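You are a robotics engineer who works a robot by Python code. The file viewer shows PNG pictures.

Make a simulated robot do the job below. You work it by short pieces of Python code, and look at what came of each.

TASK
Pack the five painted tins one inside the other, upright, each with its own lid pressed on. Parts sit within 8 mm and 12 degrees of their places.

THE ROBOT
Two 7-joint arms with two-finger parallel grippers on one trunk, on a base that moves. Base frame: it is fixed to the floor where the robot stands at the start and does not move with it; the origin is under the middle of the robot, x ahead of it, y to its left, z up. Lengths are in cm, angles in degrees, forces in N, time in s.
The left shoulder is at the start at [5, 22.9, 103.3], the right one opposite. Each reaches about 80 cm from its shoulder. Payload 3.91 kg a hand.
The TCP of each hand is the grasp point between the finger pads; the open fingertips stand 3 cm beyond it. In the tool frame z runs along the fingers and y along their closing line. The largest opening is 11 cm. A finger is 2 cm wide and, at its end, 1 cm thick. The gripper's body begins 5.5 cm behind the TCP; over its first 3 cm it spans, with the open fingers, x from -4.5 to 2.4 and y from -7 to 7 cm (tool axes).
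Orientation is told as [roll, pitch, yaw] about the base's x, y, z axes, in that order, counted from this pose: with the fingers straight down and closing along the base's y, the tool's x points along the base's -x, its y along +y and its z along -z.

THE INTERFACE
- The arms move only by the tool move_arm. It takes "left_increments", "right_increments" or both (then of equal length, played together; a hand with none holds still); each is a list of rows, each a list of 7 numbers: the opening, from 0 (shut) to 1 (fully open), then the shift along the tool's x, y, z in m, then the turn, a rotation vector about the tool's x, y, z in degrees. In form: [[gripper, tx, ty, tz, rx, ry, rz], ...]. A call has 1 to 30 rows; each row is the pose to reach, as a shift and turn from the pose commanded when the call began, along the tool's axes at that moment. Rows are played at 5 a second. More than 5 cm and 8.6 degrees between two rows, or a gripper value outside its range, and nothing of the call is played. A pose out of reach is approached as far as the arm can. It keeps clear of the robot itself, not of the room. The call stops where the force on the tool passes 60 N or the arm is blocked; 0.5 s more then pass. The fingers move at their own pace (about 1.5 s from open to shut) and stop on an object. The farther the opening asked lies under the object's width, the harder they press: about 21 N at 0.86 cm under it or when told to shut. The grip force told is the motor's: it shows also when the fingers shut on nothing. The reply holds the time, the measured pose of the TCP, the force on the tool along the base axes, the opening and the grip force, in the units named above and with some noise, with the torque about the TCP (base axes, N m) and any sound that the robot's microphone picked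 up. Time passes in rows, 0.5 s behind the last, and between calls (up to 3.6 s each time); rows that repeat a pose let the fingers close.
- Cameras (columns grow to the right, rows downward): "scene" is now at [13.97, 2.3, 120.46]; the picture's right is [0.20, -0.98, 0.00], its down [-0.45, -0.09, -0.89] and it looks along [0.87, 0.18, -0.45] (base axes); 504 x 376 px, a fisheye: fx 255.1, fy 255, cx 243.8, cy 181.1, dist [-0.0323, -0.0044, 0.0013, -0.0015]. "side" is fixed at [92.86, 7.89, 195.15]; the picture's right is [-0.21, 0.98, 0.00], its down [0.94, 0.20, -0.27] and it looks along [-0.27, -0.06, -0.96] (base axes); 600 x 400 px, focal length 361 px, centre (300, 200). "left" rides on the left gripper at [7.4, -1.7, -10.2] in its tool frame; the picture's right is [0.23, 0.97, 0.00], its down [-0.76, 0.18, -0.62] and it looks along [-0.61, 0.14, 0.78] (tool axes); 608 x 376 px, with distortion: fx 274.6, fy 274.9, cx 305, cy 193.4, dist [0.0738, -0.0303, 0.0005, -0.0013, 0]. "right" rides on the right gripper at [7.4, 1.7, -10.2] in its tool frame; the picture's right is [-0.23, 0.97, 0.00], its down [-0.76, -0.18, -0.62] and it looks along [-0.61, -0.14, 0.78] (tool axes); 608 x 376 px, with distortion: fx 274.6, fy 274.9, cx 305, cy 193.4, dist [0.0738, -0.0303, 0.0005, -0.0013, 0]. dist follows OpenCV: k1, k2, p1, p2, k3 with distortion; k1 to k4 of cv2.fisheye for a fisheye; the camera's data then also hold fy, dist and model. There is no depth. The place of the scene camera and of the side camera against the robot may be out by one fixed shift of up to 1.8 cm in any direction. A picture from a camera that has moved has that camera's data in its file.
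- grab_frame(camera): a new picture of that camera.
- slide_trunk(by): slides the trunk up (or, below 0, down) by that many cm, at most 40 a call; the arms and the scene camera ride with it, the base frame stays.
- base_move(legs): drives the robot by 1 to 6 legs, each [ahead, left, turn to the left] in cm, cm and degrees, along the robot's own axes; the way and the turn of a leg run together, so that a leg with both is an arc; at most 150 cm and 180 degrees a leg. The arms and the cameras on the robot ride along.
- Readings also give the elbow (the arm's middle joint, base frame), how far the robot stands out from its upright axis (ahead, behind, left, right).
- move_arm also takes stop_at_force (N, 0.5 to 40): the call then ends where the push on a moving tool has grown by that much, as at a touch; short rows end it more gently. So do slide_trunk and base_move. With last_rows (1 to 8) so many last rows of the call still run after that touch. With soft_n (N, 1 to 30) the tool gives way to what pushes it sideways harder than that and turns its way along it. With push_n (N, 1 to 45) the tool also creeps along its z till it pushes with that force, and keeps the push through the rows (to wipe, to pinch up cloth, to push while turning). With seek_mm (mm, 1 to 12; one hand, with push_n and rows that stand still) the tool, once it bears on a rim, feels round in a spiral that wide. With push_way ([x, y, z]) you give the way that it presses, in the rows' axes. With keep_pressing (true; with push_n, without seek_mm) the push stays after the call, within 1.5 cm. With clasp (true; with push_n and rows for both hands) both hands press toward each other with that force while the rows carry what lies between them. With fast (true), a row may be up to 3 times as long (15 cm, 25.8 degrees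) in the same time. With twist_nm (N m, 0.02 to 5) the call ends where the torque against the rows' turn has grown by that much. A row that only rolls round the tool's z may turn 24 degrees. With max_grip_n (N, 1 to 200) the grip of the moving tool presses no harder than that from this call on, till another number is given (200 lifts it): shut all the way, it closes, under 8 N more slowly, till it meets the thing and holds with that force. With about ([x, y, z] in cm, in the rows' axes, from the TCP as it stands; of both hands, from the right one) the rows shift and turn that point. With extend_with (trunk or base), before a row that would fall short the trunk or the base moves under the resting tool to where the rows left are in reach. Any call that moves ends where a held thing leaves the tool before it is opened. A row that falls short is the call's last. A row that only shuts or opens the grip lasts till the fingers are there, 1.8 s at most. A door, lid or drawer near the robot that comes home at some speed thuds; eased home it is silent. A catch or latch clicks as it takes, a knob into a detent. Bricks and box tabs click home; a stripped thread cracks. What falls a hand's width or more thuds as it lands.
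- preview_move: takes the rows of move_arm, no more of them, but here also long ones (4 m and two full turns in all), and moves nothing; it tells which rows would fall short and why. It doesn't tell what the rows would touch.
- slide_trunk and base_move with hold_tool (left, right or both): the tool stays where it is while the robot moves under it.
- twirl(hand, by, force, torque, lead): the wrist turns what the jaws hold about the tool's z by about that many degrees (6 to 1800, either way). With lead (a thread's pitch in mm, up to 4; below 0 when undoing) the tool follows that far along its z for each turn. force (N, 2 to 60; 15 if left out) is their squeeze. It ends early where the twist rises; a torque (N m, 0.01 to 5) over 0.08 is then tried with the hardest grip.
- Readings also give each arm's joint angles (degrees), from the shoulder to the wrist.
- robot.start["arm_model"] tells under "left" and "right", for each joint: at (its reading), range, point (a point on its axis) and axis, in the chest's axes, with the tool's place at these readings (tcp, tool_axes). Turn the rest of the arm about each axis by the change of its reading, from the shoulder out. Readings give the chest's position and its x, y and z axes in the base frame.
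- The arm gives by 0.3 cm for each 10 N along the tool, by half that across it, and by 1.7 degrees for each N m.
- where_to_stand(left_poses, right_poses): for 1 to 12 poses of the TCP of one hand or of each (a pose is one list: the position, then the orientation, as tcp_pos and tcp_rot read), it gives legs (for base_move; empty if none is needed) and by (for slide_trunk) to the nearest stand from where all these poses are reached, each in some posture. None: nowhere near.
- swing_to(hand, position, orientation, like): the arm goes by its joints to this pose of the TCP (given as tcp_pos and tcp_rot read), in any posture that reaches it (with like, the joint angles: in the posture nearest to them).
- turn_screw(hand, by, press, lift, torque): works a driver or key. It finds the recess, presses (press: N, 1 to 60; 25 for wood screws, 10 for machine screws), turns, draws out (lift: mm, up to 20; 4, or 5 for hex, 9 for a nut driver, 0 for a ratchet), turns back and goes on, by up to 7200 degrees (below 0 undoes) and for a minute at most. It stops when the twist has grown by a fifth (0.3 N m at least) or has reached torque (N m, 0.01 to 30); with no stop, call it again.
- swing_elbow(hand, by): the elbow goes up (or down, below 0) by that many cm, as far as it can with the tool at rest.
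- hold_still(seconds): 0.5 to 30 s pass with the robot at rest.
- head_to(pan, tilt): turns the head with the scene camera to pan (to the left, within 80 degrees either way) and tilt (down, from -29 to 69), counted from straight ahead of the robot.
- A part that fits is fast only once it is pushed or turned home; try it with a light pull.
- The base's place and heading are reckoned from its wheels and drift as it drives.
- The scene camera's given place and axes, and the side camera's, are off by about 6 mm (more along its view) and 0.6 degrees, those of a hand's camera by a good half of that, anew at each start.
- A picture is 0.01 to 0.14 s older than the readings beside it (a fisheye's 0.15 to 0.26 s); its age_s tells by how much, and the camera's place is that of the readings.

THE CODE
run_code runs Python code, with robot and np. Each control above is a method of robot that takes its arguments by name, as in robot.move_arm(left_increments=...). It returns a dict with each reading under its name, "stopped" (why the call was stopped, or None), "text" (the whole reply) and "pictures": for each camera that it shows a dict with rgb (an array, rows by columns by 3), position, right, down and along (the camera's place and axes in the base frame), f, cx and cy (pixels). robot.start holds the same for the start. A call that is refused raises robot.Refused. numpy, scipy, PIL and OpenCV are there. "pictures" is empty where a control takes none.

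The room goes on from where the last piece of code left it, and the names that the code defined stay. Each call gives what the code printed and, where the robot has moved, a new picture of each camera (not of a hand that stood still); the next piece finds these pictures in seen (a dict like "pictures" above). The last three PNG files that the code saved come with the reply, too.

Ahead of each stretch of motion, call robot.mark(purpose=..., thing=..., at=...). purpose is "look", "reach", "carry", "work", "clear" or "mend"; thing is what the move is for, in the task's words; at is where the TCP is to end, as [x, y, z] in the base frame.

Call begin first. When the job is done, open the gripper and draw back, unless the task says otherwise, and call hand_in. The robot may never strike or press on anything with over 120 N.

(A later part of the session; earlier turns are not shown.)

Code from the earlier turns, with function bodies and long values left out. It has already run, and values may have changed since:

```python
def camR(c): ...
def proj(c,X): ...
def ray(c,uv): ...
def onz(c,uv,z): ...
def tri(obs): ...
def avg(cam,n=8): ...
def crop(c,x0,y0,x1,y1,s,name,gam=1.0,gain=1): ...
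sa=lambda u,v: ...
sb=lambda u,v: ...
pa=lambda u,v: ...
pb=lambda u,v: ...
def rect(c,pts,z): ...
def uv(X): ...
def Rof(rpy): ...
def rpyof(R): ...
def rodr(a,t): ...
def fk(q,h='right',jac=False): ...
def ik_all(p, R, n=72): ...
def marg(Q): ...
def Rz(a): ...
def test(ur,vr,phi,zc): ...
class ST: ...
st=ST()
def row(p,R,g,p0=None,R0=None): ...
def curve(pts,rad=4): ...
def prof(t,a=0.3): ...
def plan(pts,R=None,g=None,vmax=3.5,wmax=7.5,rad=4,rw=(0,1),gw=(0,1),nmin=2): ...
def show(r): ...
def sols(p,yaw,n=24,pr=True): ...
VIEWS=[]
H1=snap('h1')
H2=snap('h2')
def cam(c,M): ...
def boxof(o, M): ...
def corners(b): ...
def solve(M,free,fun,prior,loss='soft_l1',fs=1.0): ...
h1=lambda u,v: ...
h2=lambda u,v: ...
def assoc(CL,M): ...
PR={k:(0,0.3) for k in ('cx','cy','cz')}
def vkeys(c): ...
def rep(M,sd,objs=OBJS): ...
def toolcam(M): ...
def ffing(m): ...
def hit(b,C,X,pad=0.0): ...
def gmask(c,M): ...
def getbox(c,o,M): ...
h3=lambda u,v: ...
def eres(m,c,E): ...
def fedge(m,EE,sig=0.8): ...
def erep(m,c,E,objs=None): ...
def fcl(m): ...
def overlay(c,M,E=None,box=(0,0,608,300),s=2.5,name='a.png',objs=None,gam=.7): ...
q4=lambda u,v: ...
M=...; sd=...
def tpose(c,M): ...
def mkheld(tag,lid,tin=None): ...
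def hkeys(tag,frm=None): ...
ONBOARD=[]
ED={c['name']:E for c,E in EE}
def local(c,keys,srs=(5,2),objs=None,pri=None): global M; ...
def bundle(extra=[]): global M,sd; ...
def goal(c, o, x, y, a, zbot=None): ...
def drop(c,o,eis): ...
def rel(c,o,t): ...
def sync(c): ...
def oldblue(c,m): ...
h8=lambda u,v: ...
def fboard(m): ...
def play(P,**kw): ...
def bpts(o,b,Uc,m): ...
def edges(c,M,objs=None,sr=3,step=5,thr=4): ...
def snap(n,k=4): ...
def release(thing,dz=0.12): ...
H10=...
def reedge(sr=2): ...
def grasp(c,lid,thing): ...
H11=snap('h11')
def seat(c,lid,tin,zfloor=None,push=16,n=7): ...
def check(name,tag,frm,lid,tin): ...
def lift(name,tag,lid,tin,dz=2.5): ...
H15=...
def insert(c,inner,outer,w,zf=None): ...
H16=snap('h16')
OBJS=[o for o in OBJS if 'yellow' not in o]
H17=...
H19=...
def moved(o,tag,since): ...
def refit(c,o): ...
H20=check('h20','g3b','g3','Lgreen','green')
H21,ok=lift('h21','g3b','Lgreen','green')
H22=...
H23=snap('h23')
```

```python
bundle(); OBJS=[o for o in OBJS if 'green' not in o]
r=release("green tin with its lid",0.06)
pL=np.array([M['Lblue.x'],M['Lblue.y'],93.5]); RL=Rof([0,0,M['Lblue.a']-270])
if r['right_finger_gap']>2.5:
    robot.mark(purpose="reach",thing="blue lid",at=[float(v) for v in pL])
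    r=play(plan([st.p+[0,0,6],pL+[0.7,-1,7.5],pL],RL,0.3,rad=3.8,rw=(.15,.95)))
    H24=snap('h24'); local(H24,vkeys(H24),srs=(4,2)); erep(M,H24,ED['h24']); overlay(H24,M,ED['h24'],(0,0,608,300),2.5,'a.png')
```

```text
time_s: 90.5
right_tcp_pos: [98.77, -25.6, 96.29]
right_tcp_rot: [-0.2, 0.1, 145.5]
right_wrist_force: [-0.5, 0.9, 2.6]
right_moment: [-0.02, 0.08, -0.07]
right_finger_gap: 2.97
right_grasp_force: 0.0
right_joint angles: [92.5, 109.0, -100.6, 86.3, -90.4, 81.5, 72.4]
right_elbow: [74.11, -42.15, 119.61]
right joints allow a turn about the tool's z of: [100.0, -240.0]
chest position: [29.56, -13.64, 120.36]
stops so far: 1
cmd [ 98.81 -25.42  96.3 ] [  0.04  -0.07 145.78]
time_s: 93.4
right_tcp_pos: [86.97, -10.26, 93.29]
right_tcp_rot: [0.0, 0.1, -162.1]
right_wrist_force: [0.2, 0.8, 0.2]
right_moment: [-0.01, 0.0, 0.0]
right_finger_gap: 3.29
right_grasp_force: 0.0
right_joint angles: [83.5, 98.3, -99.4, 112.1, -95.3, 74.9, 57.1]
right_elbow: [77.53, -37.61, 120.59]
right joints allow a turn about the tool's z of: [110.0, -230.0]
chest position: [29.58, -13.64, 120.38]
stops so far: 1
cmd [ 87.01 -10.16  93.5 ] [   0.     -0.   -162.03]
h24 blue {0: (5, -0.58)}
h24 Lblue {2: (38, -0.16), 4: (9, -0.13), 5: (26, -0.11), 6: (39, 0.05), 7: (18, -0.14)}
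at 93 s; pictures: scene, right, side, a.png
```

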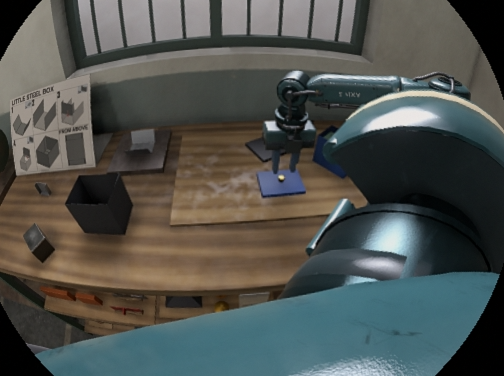

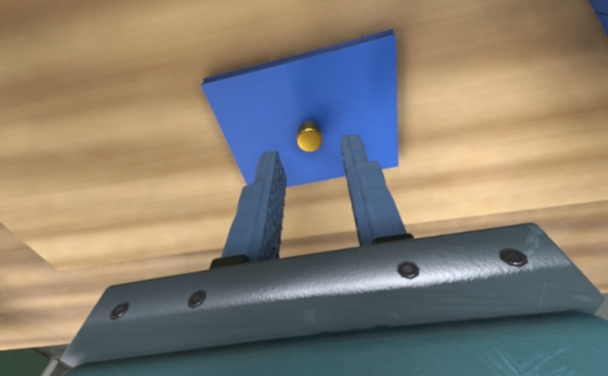

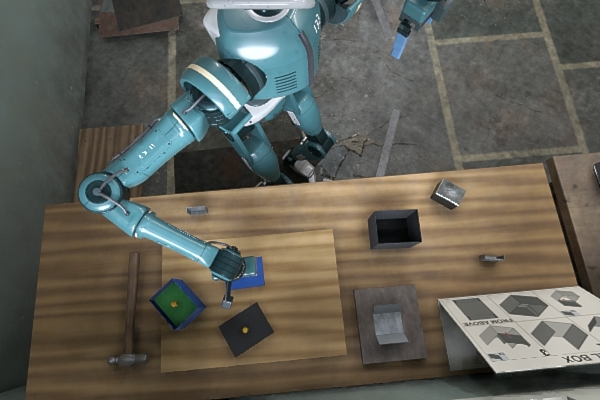

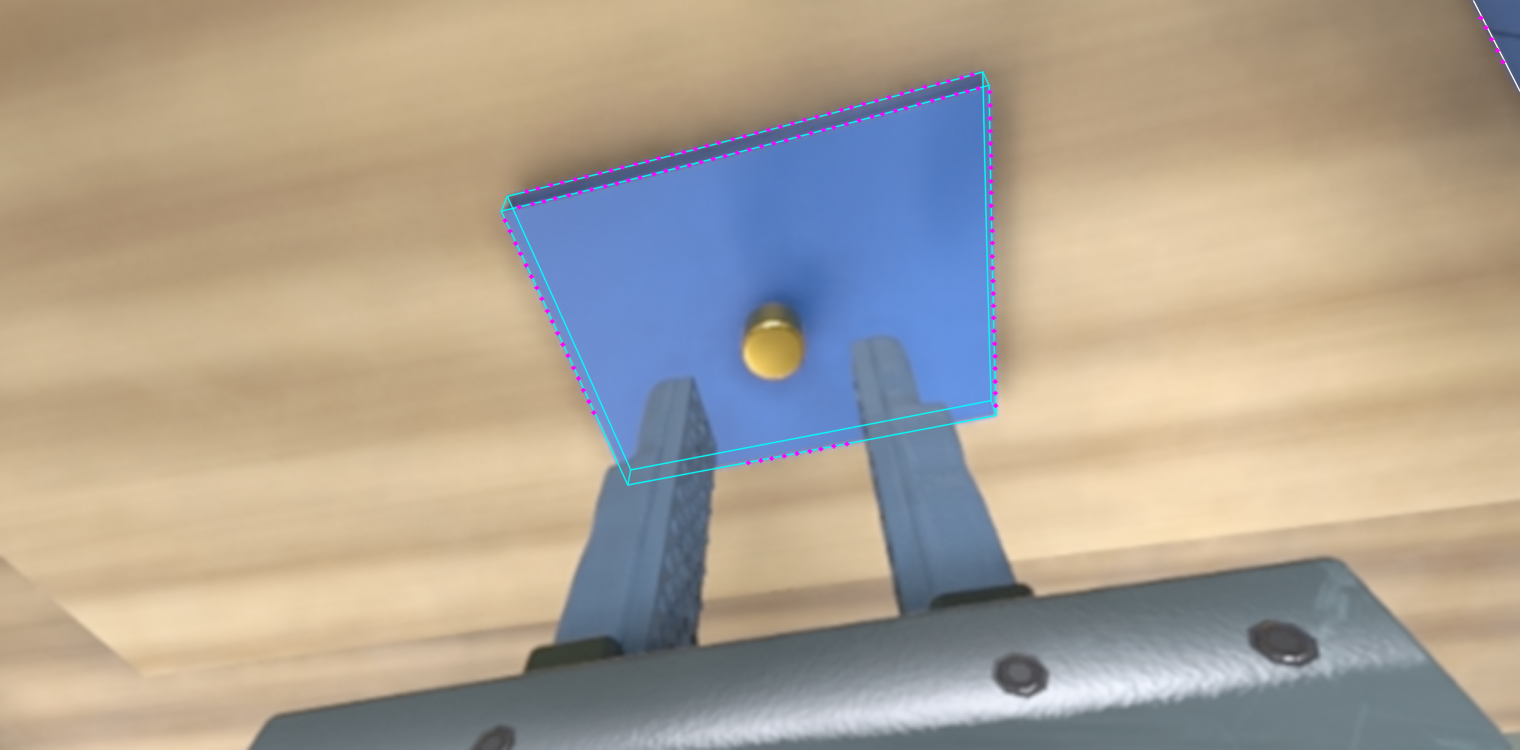

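```python
bundle(); r=grasp(H24,'Lblue','blue lid')
H25=snap('h25'); H25['held']=mkheld('g4','Lblue'); ks=hkeys('g4'); ONBOARD.append((H25,'Lblue'))
local(H25,ks+vkeys(H25)); erep(M,H25,ED['h25']); bundle(); print(np.array([M[k] for k in ks]))
if 1.3<r['right_finger_gap']<1.7:
    p,R=goal(H25,'Lblue',M['blue.x'],M['blue.y'],(M['blue.a'],-52),M['zb']+M['blue.H']+2.0); print(p,rpyof(R))
    robot.mark(purpose="carry",thing="blue lid",at=[float(v) for v in p])
    r=play(plan([st.p+[0,0,12.5],p],R,vmax=2.8,rad=5,rw=(.2,.95)))
    H26=snap('h26'); H26['held']=mkheld('g4','Lblue'); H26['skip']=[('Lblue',0)]
    local(H26,vkeys(H26)); bundle(); erep(M,H26,ED['h26']); rel(H26,'Lblue','blue'); print(np.array([M[k] for k in vkeys(H26)]))
    refit(H26,'blue'); rel(H26,'Lblue','blue')
    overlay(H26,M,ED['h26'],(140,0,460,260),4,'a.png',gam=.8)
```

```text
grasp [ 87.07 -10.05  90.04] [  -0.06   -0.13 -162.04]
time_s: 95.4
right_tcp_pos: [87.03, -10.11, 89.99]
right_tcp_rot: [0.0, 0.2, -162.1]
right_wrist_force: [-0.1, -0.4, 0.7]
right_moment: [0.0, -0.01, 0.0]
right_finger_gap: 3.29
right_grasp_force: 0.1
right_joint angles: [79.9, 95.8, -102.5, 110.0, -97.2, 68.4, 58.2]
right_elbow: [78.2, -36.69, 120.28]
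right joints allow a turn about the tool's z of: [110.0, -230.0]
chest position: [29.57, -13.64, 120.38]
stops so far: 1
cmd [ 87.07 -10.05  90.04] [  -0.06   -0.13 -162.04]
time_s: 96.2
right_tcp_pos: [87.04, -10.13, 89.99]
right_tcp_rot: [0.0, 0.2, -162.2]
right_wrist_force: [0.0, -0.3, 0.3]
right_mean force: [-0.07, 0.2, 0.4]
right_moment: [-0.03, -0.03, 0.0]
right_finger_gap: 1.48
right_grasp_force: 21.6
right_joint angles: [79.9, 95.8, -102.5, 110.0, -97.2, 68.5, 58.2]
right_elbow: [78.2, -36.69, 120.28]
right joints allow a turn about the tool's z of: [110.0, -230.0]
chest position: [29.57, -13.64, 120.38]
stops so far: 1
cmd [ 87.07 -10.05  90.04] [  -0.06   -0.13 -162.04]
h25 Lblue {0: (46, -0.08), 4: (48, 0.11), 5: (25, -0.07), 6: (8, -0.18), 7: (29, -0.07)}
[ 0.07  0.01  3.13  0.07  0.07 -0.12]
[ 98.74 -25.38 101.17] [ -0.04  -0.2  145.5 ]
time_s: 99.7
right_tcp_pos: [98.68, -25.53, 101.05]
right_tcp_rot: [-0.1, -0.4, 145.4]
right_wrist_force: [-0.5, 0.2, -1.1]
right_moment: [-0.01, 0.0, -0.03]
right_finger_gap: 1.48
right_grasp_force: 20.8
right_joint angles: [93.0, 109.6, -92.1, 86.7, -90.8, 90.6, 72.4]
right_elbow: [73.61, -42.58, 119.76]
right joints allow a turn about the tool's z of: [100.0, -240.0]
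chest position: [29.58, -13.65, 120.38]
stops so far: 1
cmd [ 98.74 -25.38 101.17] [ -0.04  -0.2  145.5 ]
h26 blue {2: (26, -0.0), 10: (7, -0.23), 11: (9, 0.02)}
h26 Lblue {4: (48, 0.13), 5: (25, -0.18), 6: (8, -0.07), 7: (29, -0.1)}
h26 Lblack {0: (10, 0.25), 1: (17, 0.1), 4: (14, -0.03), 5: (18, -0.06), 6: (19, 0.02), 7: (15, -0.11)}
Lblue vs blue long,short [-0.05 -0.07] bottom over rim 2.07 over floor 11.22 tilt [-0.29  0.17] yaw -0.21
[ 0.    0.01 -0.04 -0.06 -0.   -0.02]
h26 blue {2: (26, 0.03), 10: (7, -0.1), 11: (9, -0.06)}
Lblue vs blue long,short [-0.05 -0.06] bottom over rim 2.07 over floor 11.22 tilt [-0.29  0.17] yaw -0.28
at 100 s; pictures: scene, right, side, a.png
```

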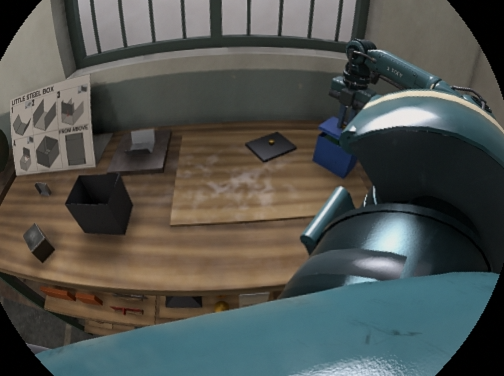

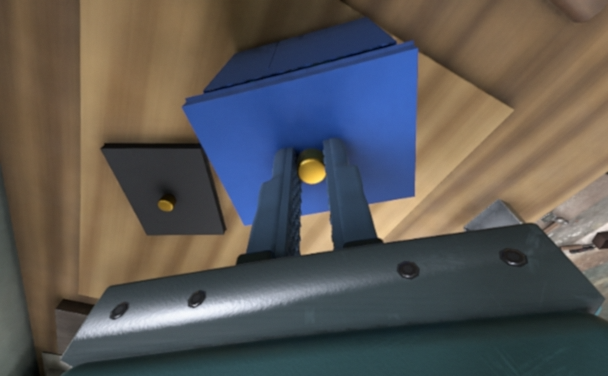

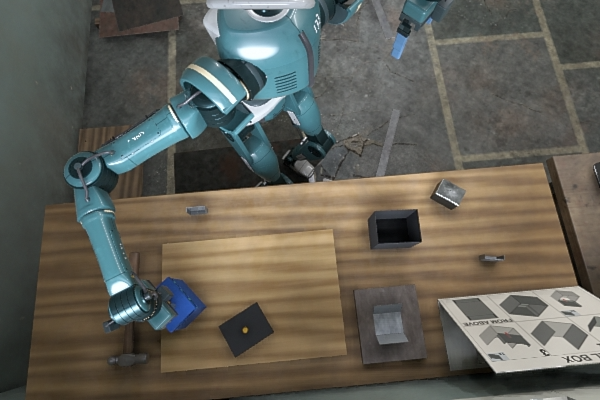

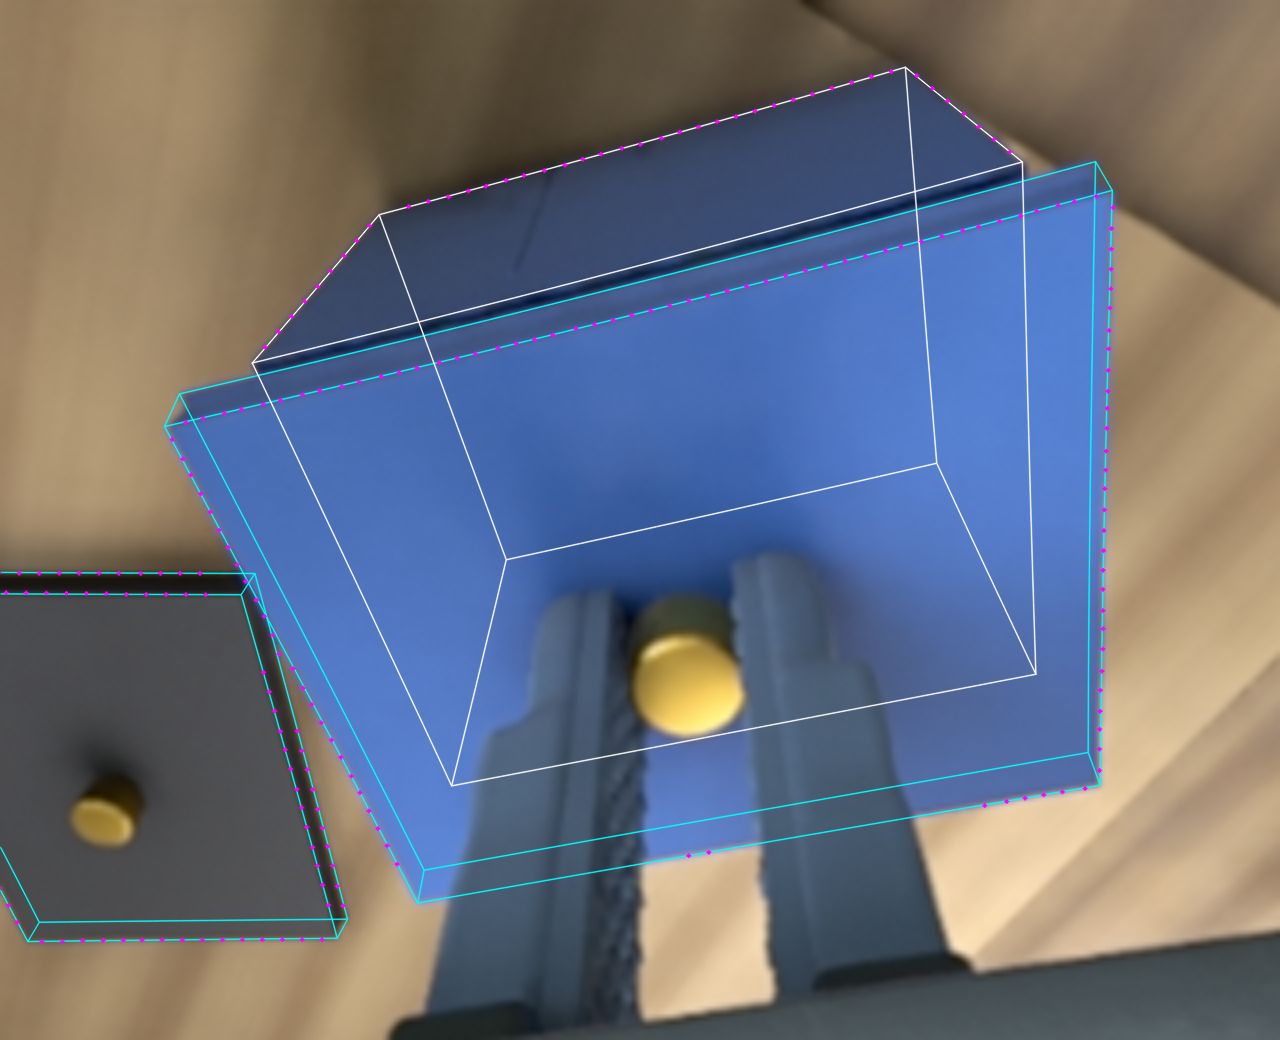

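```python
r=seat(H26,'Lblue','blue',push=18); H27=check('h27','g4b','g4','Lblue','blue'); crop(H27,140,0,460,260,4,'b.png',.8)
if 'snap' in r['text']:
    H28,ok=lift('h28','g4b','Lblue','blue',2.5); print(ok); overlay(H28,M,ED['h28'],(140,0,460,260),4,'a.png',gam=.8); print(np.array([M[k] for k in hkeys('g4b')]))
```

```text
rim-level tcp [ 98.7  -25.28  99.1 ] [  0.13   0.09 145.78] home z 98.29814639653348
time_s: 101.1
right_tcp_pos: [98.6, -25.41, 99.14]
right_tcp_rot: [0.3, 0.1, 145.5]
right_wrist_force: [0.1, -0.7, -0.5]
right_moment: [0.01, 0.01, 0.04]
right_finger_gap: 1.48
right_grasp_force: 20.4
right_joint angles: [91.7, 109.3, -95.0, 87.0, -90.6, 86.8, 73.0]
right_elbow: [74.0, -42.28, 119.85]
right joints allow a turn about the tool's z of: [100.0, -240.0]
chest position: [29.59, -13.65, 120.38]
stops so far: 1
cmd [ 98.7  -25.28  99.2 ] [  0.13   0.09 145.78]
time_s: 102.8
right_tcp_pos: [98.6, -25.44, 98.17]
right_tcp_rot: [0.0, 0.3, 145.4]
right_wrist_force: [0.4, -3.6, 18.9]
right_mean force: [0.91, -2.29, 11.62]
right_moment: [-0.03, 0.01, -0.03]
right_finger_gap: 1.48
right_grasp_force: 20.7
right_joint angles: [90.9, 109.0, -96.5, 86.5, -90.3, 84.4, 72.9]
right_elbow: [74.27, -42.27, 119.91]
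right joints allow a turn about the tool's z of: [100.0, -240.0]
chest position: [29.22, -13.61, 120.25]
heard: snap
stops so far: 1
cmd [ 98.7  -25.28  97.75] [  0.13   0.09 145.78]
Lblue vs blue long,short [0.   0.01] bottom over rim -0.86 over floor 8.29 tilt [0.18 0.08] yaw -0.12
h27 blue {2: (29, 0.02), 10: (5, 0.04), 11: (7, -0.13)}
h27 Lblue {4: (48, -0.03), 5: (25, 0.01), 6: (8, -0.05), 7: (29, -0.03)}
[ 0.06  0.01  3.1   0.16  0.05 -0.28]
time_s: 104.5
right_tcp_pos: [98.66, -25.45, 99.8]
right_tcp_rot: [0.4, 0.0, 145.5]
right_wrist_force: [0.1, 0.0, -9.5]
right_moment: [-0.02, 0.0, -0.01]
right_finger_gap: 1.48
right_grasp_force: 20.8
right_joint angles: [90.6, 109.4, -92.9, 87.1, -90.3, 87.8, 73.0]
right_elbow: [73.78, -42.26, 120.31]
right joints allow a turn about the tool's z of: [100.0, -240.0]
chest position: [29.58, -13.54, 120.27]
stops so far: 1
cmd [ 98.7  -25.28 100.25] [  0.13   0.09 145.78]
h28 blue {0: (29, -0.06), 8: (6, 0.17), 9: (7, -0.02)}
h28 Lblue {4: (48, 0.03), 5: (25, -0.05), 6: (8, 0.11), 7: (29, -0.01)}
h28 Lblack {0: (15, 0.21), 1: (19, 0.01), 4: (16, -0.03), 5: (20, -0.18), 6: (20, 0.04), 7: (15, -0.09)}
offset [-0.11 -0.1  -0.31]
True
[ 0.07  0.    3.09  0.2   0.08 -0.17]
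at 105 s; pictures: scene, right, side, b.png, a.png
```

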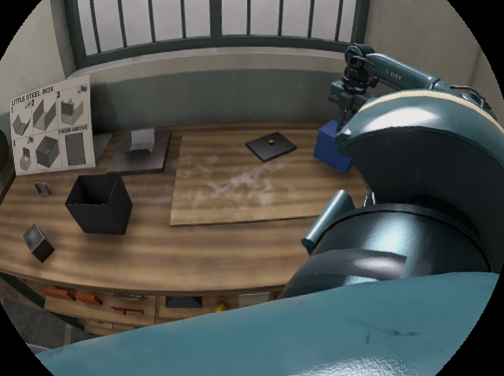

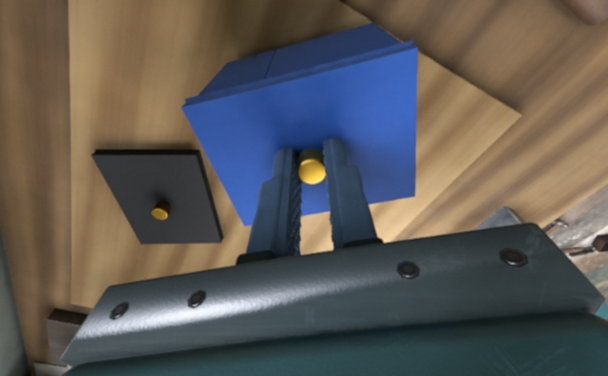

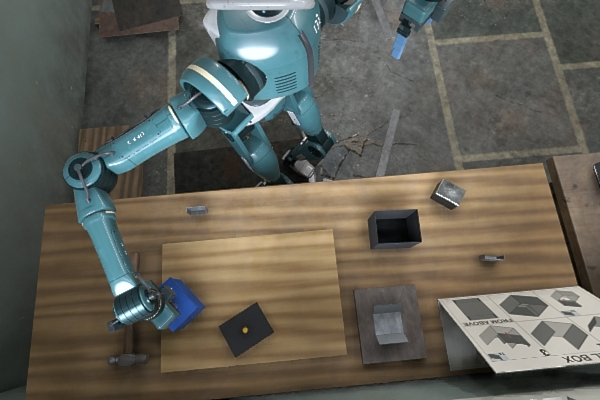

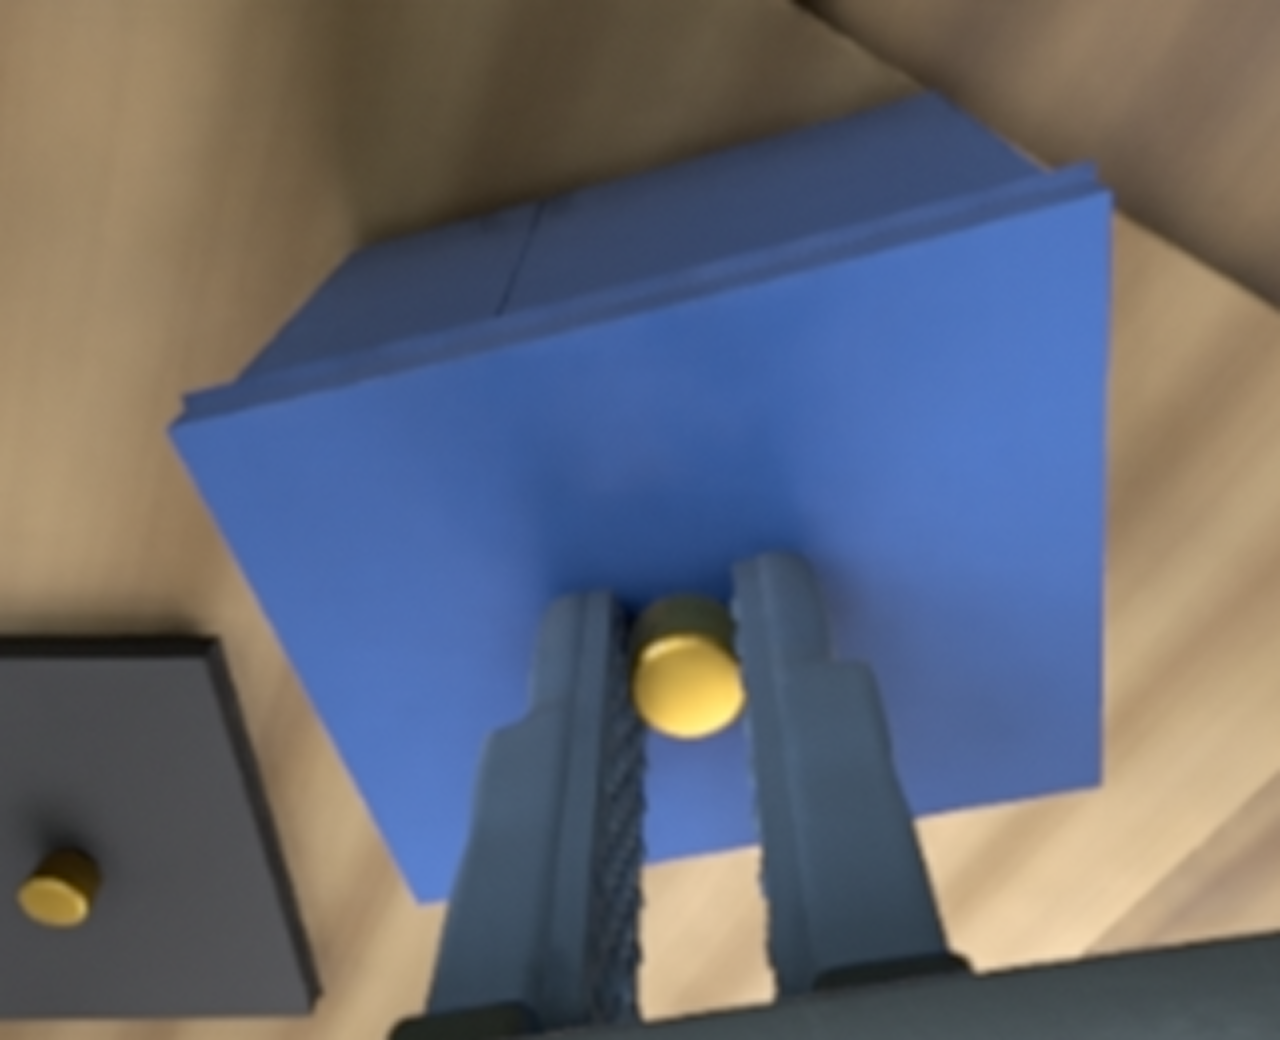

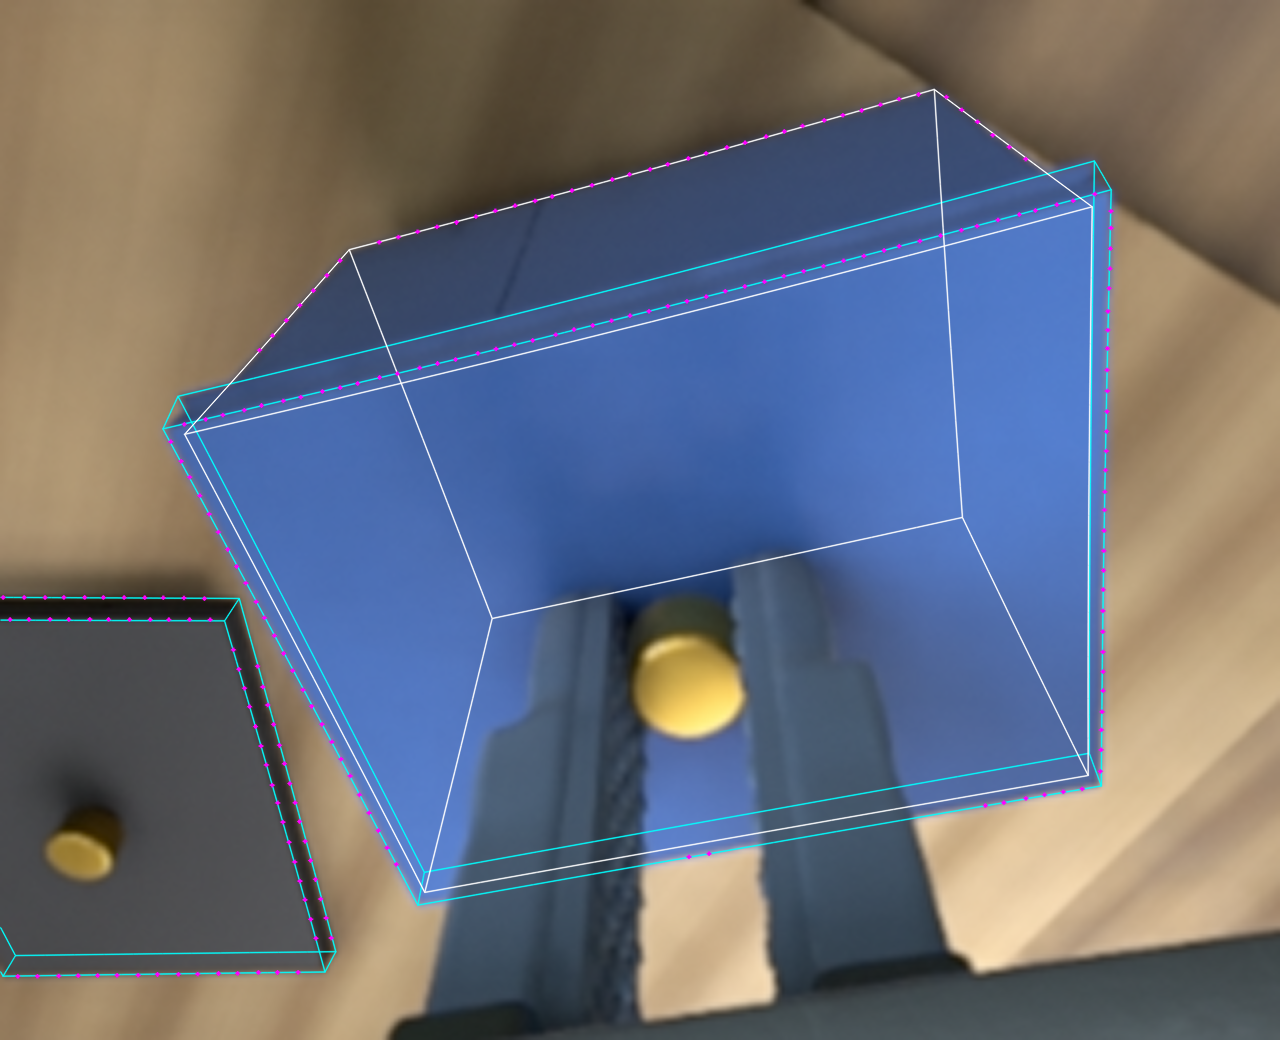

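```python
p,R=goal(H28,'blue',M['black.x'],M['black.y'],(M['black.a'],47),99.3); print(p,rpyof(R))
P=plan([[96,-21,104],[77,13,p[2]],p],R,vmax=3.0,rad=8,rw=(.05,.95)); t=robot.preview_move(right_increments=[row(*x) for x in P[1:]]+[row(p-[0,0,14.8],R,0)])['text']; print(len(P),t)
if 'every row' in t:
    robot.mark(purpose="carry",thing="blue tin with its lid",at=[float(v) for v in p])
    r=play(P); H29=snap('h29'); H29['held']=mkheld('g4b','Lblue','blue'); H29['skip']=[('Lblue',0)]; overlay(H29,M,None,(140,0,460,260),4,'a.png',gam=.6)
```

```text
[ 67.13  30.87 111.96] [  -0.07    0.11 -166.86]
30 every row is in reach
time_s: 111.0
right_tcp_pos: [67.03, 30.82, 111.57]
right_tcp_rot: [0.1, 0.2, -167.3]
right_wrist_force: [-0.3, 0.0, -8.8]
right_moment: [0.0, 0.02, -0.01]
right_finger_gap: 1.48
right_grasp_force: 20.6
right_joint angles: [98.2, 17.8, -84.3, 62.4, -87.0, 100.9, 93.1]
right_elbow: [73.05, 1.84, 124.89]
right joints allow a turn about the tool's z of: [80.0, -260.0]
chest position: [29.43, -13.5, 120.23]
stops so far: 1
cmd [ 67.13  30.87 111.96] [  -0.07    0.11 -166.86]
at 111 s; pictures: scene, right, side, a.png
```

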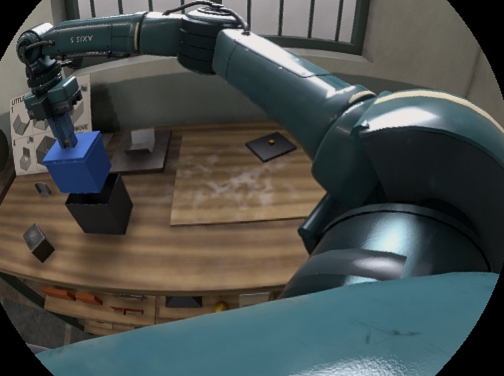

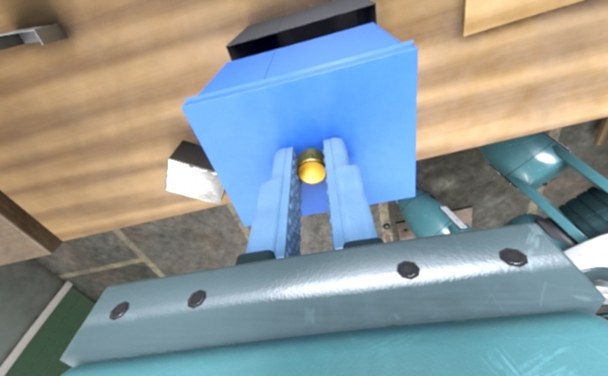

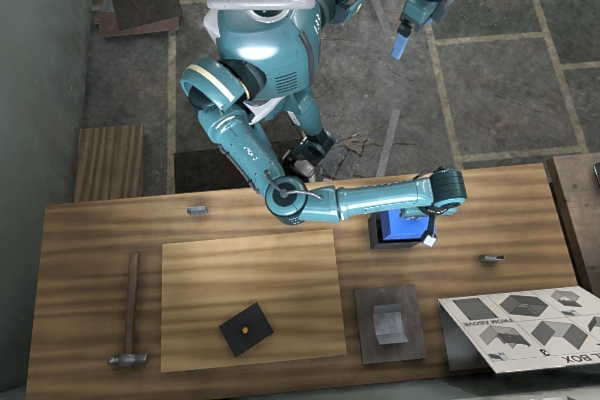

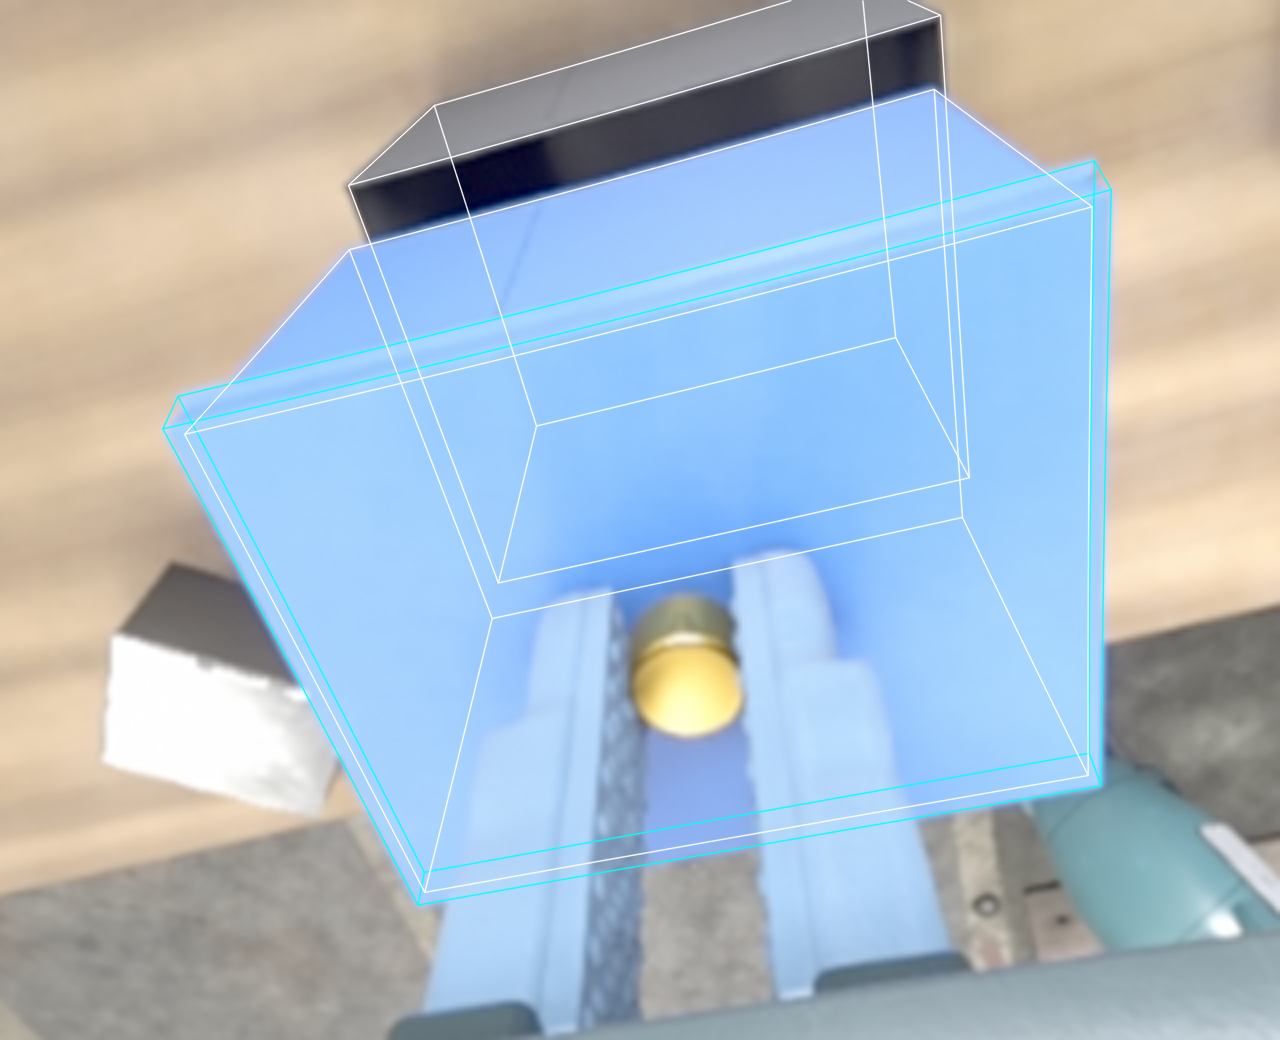

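```python
local(H29,vkeys(H29),srs=(4,2)); bundle()
for c in (H1,H10,H11,H15,H16,H19,H21,H29): ED[c['name']]=edges(c,M,sr=3)
bundle()
for c in (H1,H10,H11,H15,H16,H19,H21,H29): erep(M,c,ED[c['name']],['black'])
print(M['zb'],M['zt'],sd['zt'],[round(M['black.'+k],2) for k in 'xyaLWH'],[round(M['Lblack.'+k],2) for k in 'xyaLW']); rel(H29,'blue','black'); print(np.array([M[k] for k in vkeys(H29)]))
overlay(H15,M,ED['h15'],(0,0,200,170),5,'a.png',['black'],gam=.6); overlay(H1,M,ED['h1'],(290,95,400,200),8,'b.png',['black'],gam=.6)
```

```text
h1 black {0: (9, -0.03), 1: (7, -0.22), 6: (9, 0.32), 7: (7, 0.37), 8: (4, 0.23), 10: (4, 0.13), 12: (9, -0.53), 13: (7, -0.26)}
h10 black {2: (14, 0.14), 11: (2, -0.16)}
h11 black {2: (11, -0.01)}
h15 black {1: (18, 0.12), 4: (4, -1.1), 9: (18, 0.02), 13: (17, 0.14)}
h16 black {1: (21, -0.13), 9: (6, 0.0)}
h19 black {1: (22, 0.06), 9: (15, 0.01)}
h21 black {1: (23, 0.05), 9: (13, -0.0)}
h29 black {2: (14, -0.06), 5: (2, 0.17), 7: (2, -0.23), 11: (5, 0.04), 14: (29, 0.01)}
85.94712077940358 85.052975333652 0.05335790307026605 [np.float64(67.14), np.float64(30.75), np.float64(103.24), np.float64(12.13), np.float64(9.35), np.float64(11.04)] [np.float64(102.17), np.float64(-6.11), np.float64(132.53), np.float64(12.45), np.float64(9.66)]
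blue vs black long,short [0.14 0.03] bottom over rim 3.15 over floor 14.19 tilt [ 0.14 -0.15] yaw -0.32
[-0.02 -0.03  0.   -0.03  0.03 -0.01]
at 111 s; pictures: a.png, b.png
```

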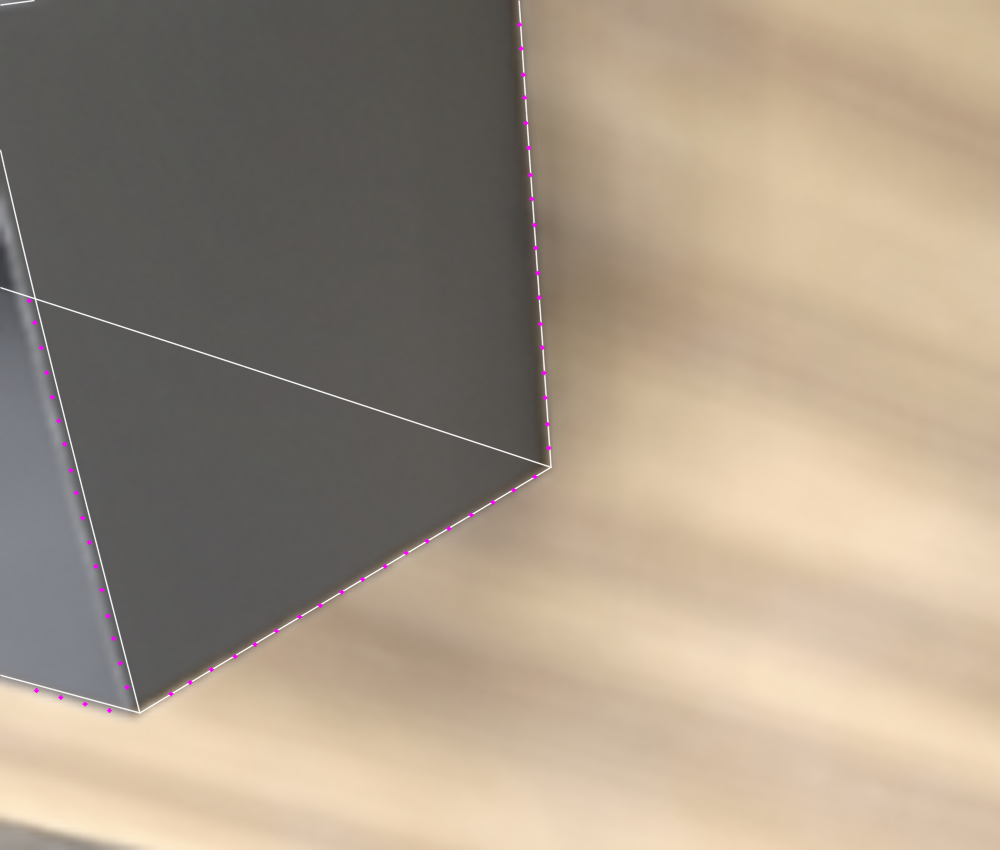

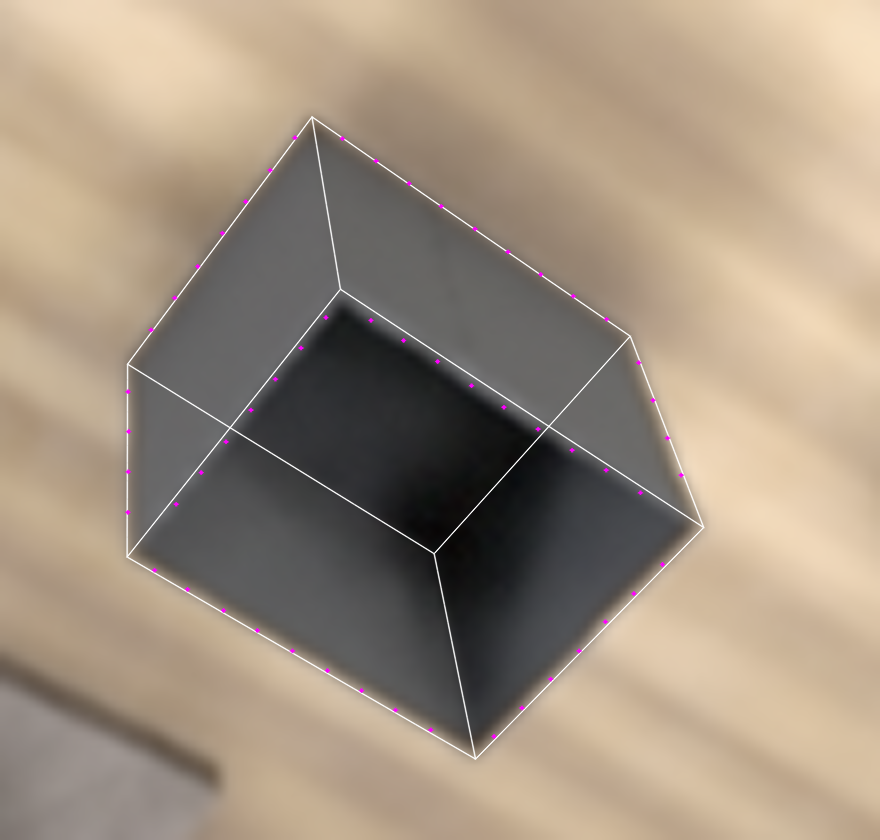

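```python
r=insert(H29,'blue','black',7,zf=M['zt']); H30=snap('h30'); H30['held']=mkheld('g4b','Lblue','blue'); H30['objs']=[o for o in OBJS if 'blue' not in o]
local(H30,vkeys(H30),srs=(5,2)); bundle(); erep(M,H30,ED['h30']); rel(H30,'blue','black'); overlay(H30,M,ED['h30'],(120,0,480,260),4,'a.png',['black','Lblue'],gam=.9); print(M['zt'],M['black.H'])
```

```text
floor tcp [67.24 30.71 97.87] [  -0.22   -0.03 -166.54]
time_s: 117.9
right_tcp_pos: [67.12, 30.73, 97.29]
right_tcp_rot: [0.2, 0.2, -166.7]
right_wrist_force: [-1.2, -0.7, -7.6]
right_moment: [-0.03, -0.01, 0.01]
right_finger_gap: 1.48
right_grasp_force: 21.2
right_joint angles: [85.3, 19.5, -89.3, 65.7, -93.9, 87.5, 93.7]
right_elbow: [73.8, 1.3, 117.94]
right joints allow a turn about the tool's z of: [80.0, -260.0]
chest position: [29.41, -13.52, 120.22]
stops so far: 1
stopped in row 30 (right hand): the force on the tool changed by as much as was asked; the commanded pose now lies on the row's line, as far along as the tool got
cmd [67.24 30.71 97.53] [  -0.22   -0.03 -166.54]
h30 black {2: (34, -0.05), 4: (10, -0.11), 5: (36, -0.07), 7: (31, -0.06), 10: (14, 0.45), 11: (17, 0.26), 14: (60, 0.17)}
blue vs black long,short [ 0.03 -0.01] bottom over rim -11.10 over floor -0.04 tilt [ 0.15 -0.11] yaw 0.26
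85.0713413668893 11.057327105601075
at 118 s; pictures: scene, right, side, a.png
```

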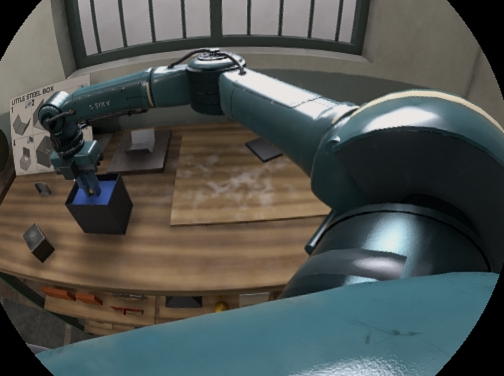

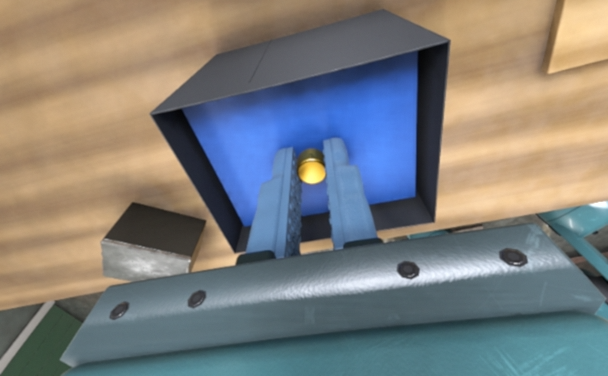

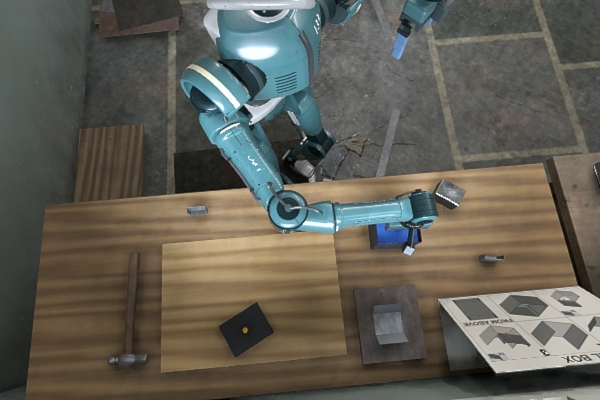

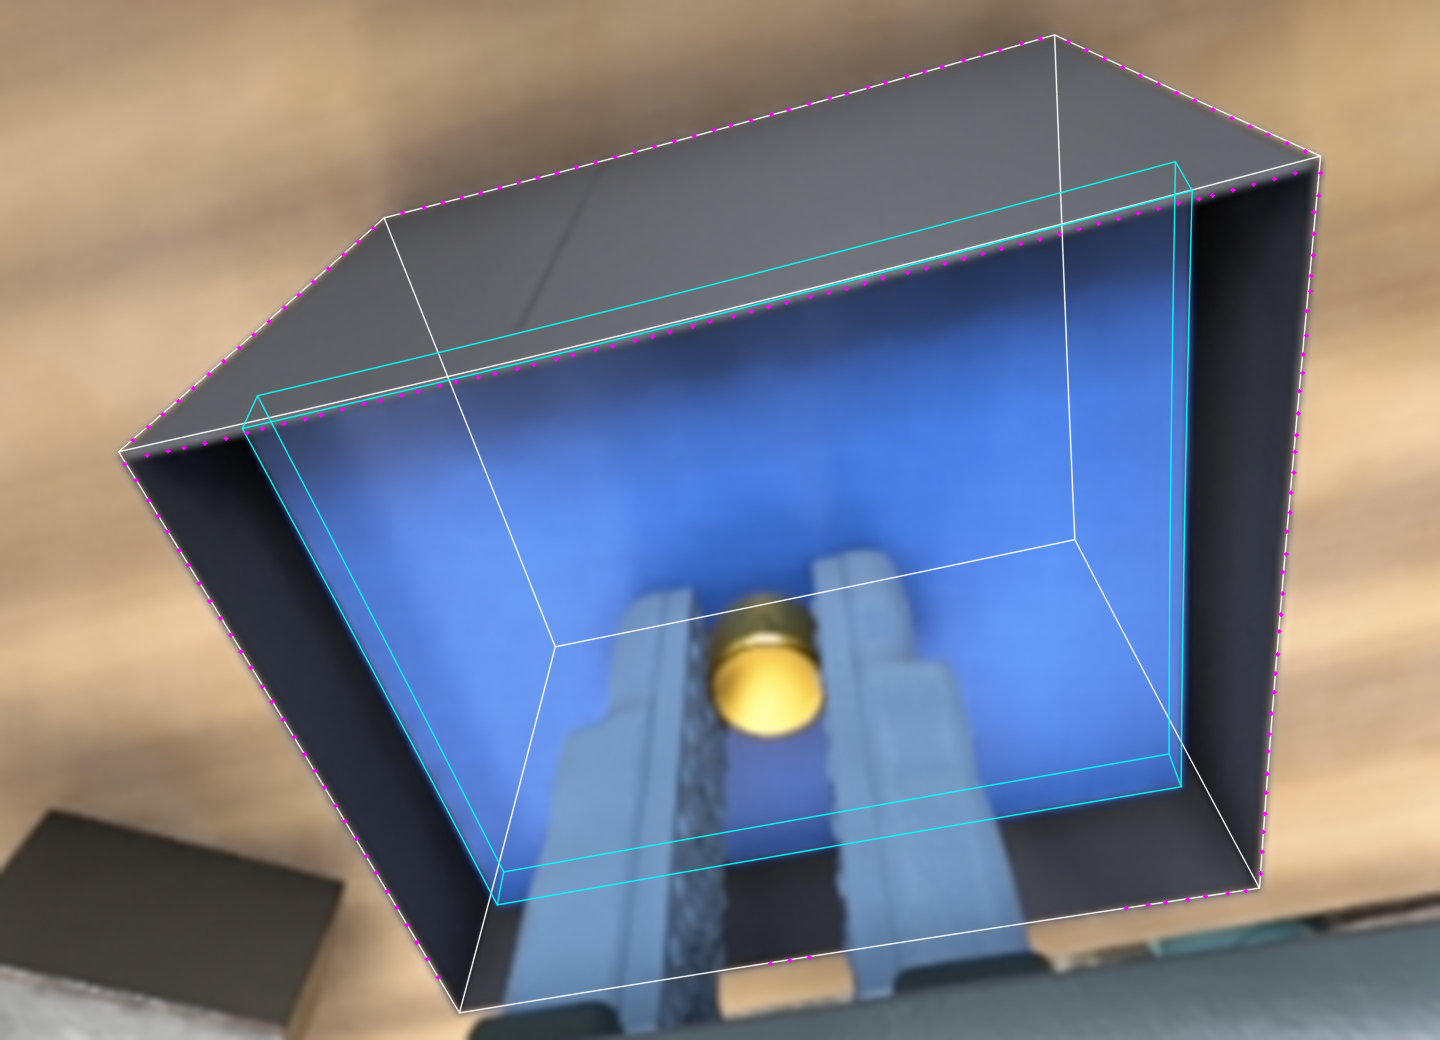

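```python
OBJS=[o for o in OBJS if 'blue' not in o]
r=release("blue tin with its lid",0.06)
pL=np.array([M['Lblack.x'],M['Lblack.y'],93.8]); RL=Rof([0,0,M['Lblack.a']-270])
if r['right_finger_gap']>2.5:
    robot.mark(purpose="reach",thing="black lid",at=[float(v) for v in pL])
    r=play(plan([st.p+[0,0,7],pL+[-1.5,1.5,5.5],pL],RL,0.3,vmax=4,rad=4.5,rw=(.15,.95)))
    H31=snap('h31'); local(H31,vkeys(H31),srs=(4,2)); erep(M,H31,ED['h31']); overlay(H31,M,ED['h31'],(0,0,608,300),2.5,'a.png')
    crop(avg('side',4),350,195,440,265,10,'b.png',.8)
```

```text
time_s: 119.4
right_tcp_pos: [67.02, 30.6, 97.43]
right_tcp_rot: [0.1, 0.1, -166.7]
right_wrist_force: [-0.7, 0.0, 1.2]
right_moment: [0.0, 0.0, 0.0]
right_finger_gap: 2.99
right_grasp_force: 0.0
right_joint angles: [85.2, 19.6, -89.2, 65.8, -93.9, 87.4, 93.6]
right_elbow: [73.8, 1.3, 117.94]
right joints allow a turn about the tool's z of: [80.0, -260.0]
chest position: [29.42, -13.6, 120.25]
stops so far: 1
cmd [67.24 30.71 97.47] [  -0.22   -0.03 -166.54]
time_s: 124.4
right_tcp_pos: [102.11, -6.2, 93.78]
right_tcp_rot: [0.3, 0.1, -137.8]
right_wrist_force: [-0.5, 0.1, 0.2]
right_moment: [0.03, -0.01, -0.01]
right_finger_gap: 3.27
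right_grasp_force: 0.1
right_joint angles: [78.6, 77.9, -90.3, 68.6, -88.4, 78.4, 9.1]
right_elbow: [81.96, -27.75, 118.86]
right joints allow a turn about the tool's z of: [160.0, -180.0]
chest position: [29.56, -13.6, 120.31]
stops so far: 1
cmd [102.17  -6.11  93.8 ] [   0.     -0.   -137.47]
h31 Lblack {2: (43, -0.01), 4: (11, 0.15), 5: (30, -0.23), 6: (45, 0.02), 7: (22, -0.17)}
at 124 s; pictures: scene, right, side, a.png, b.png
```

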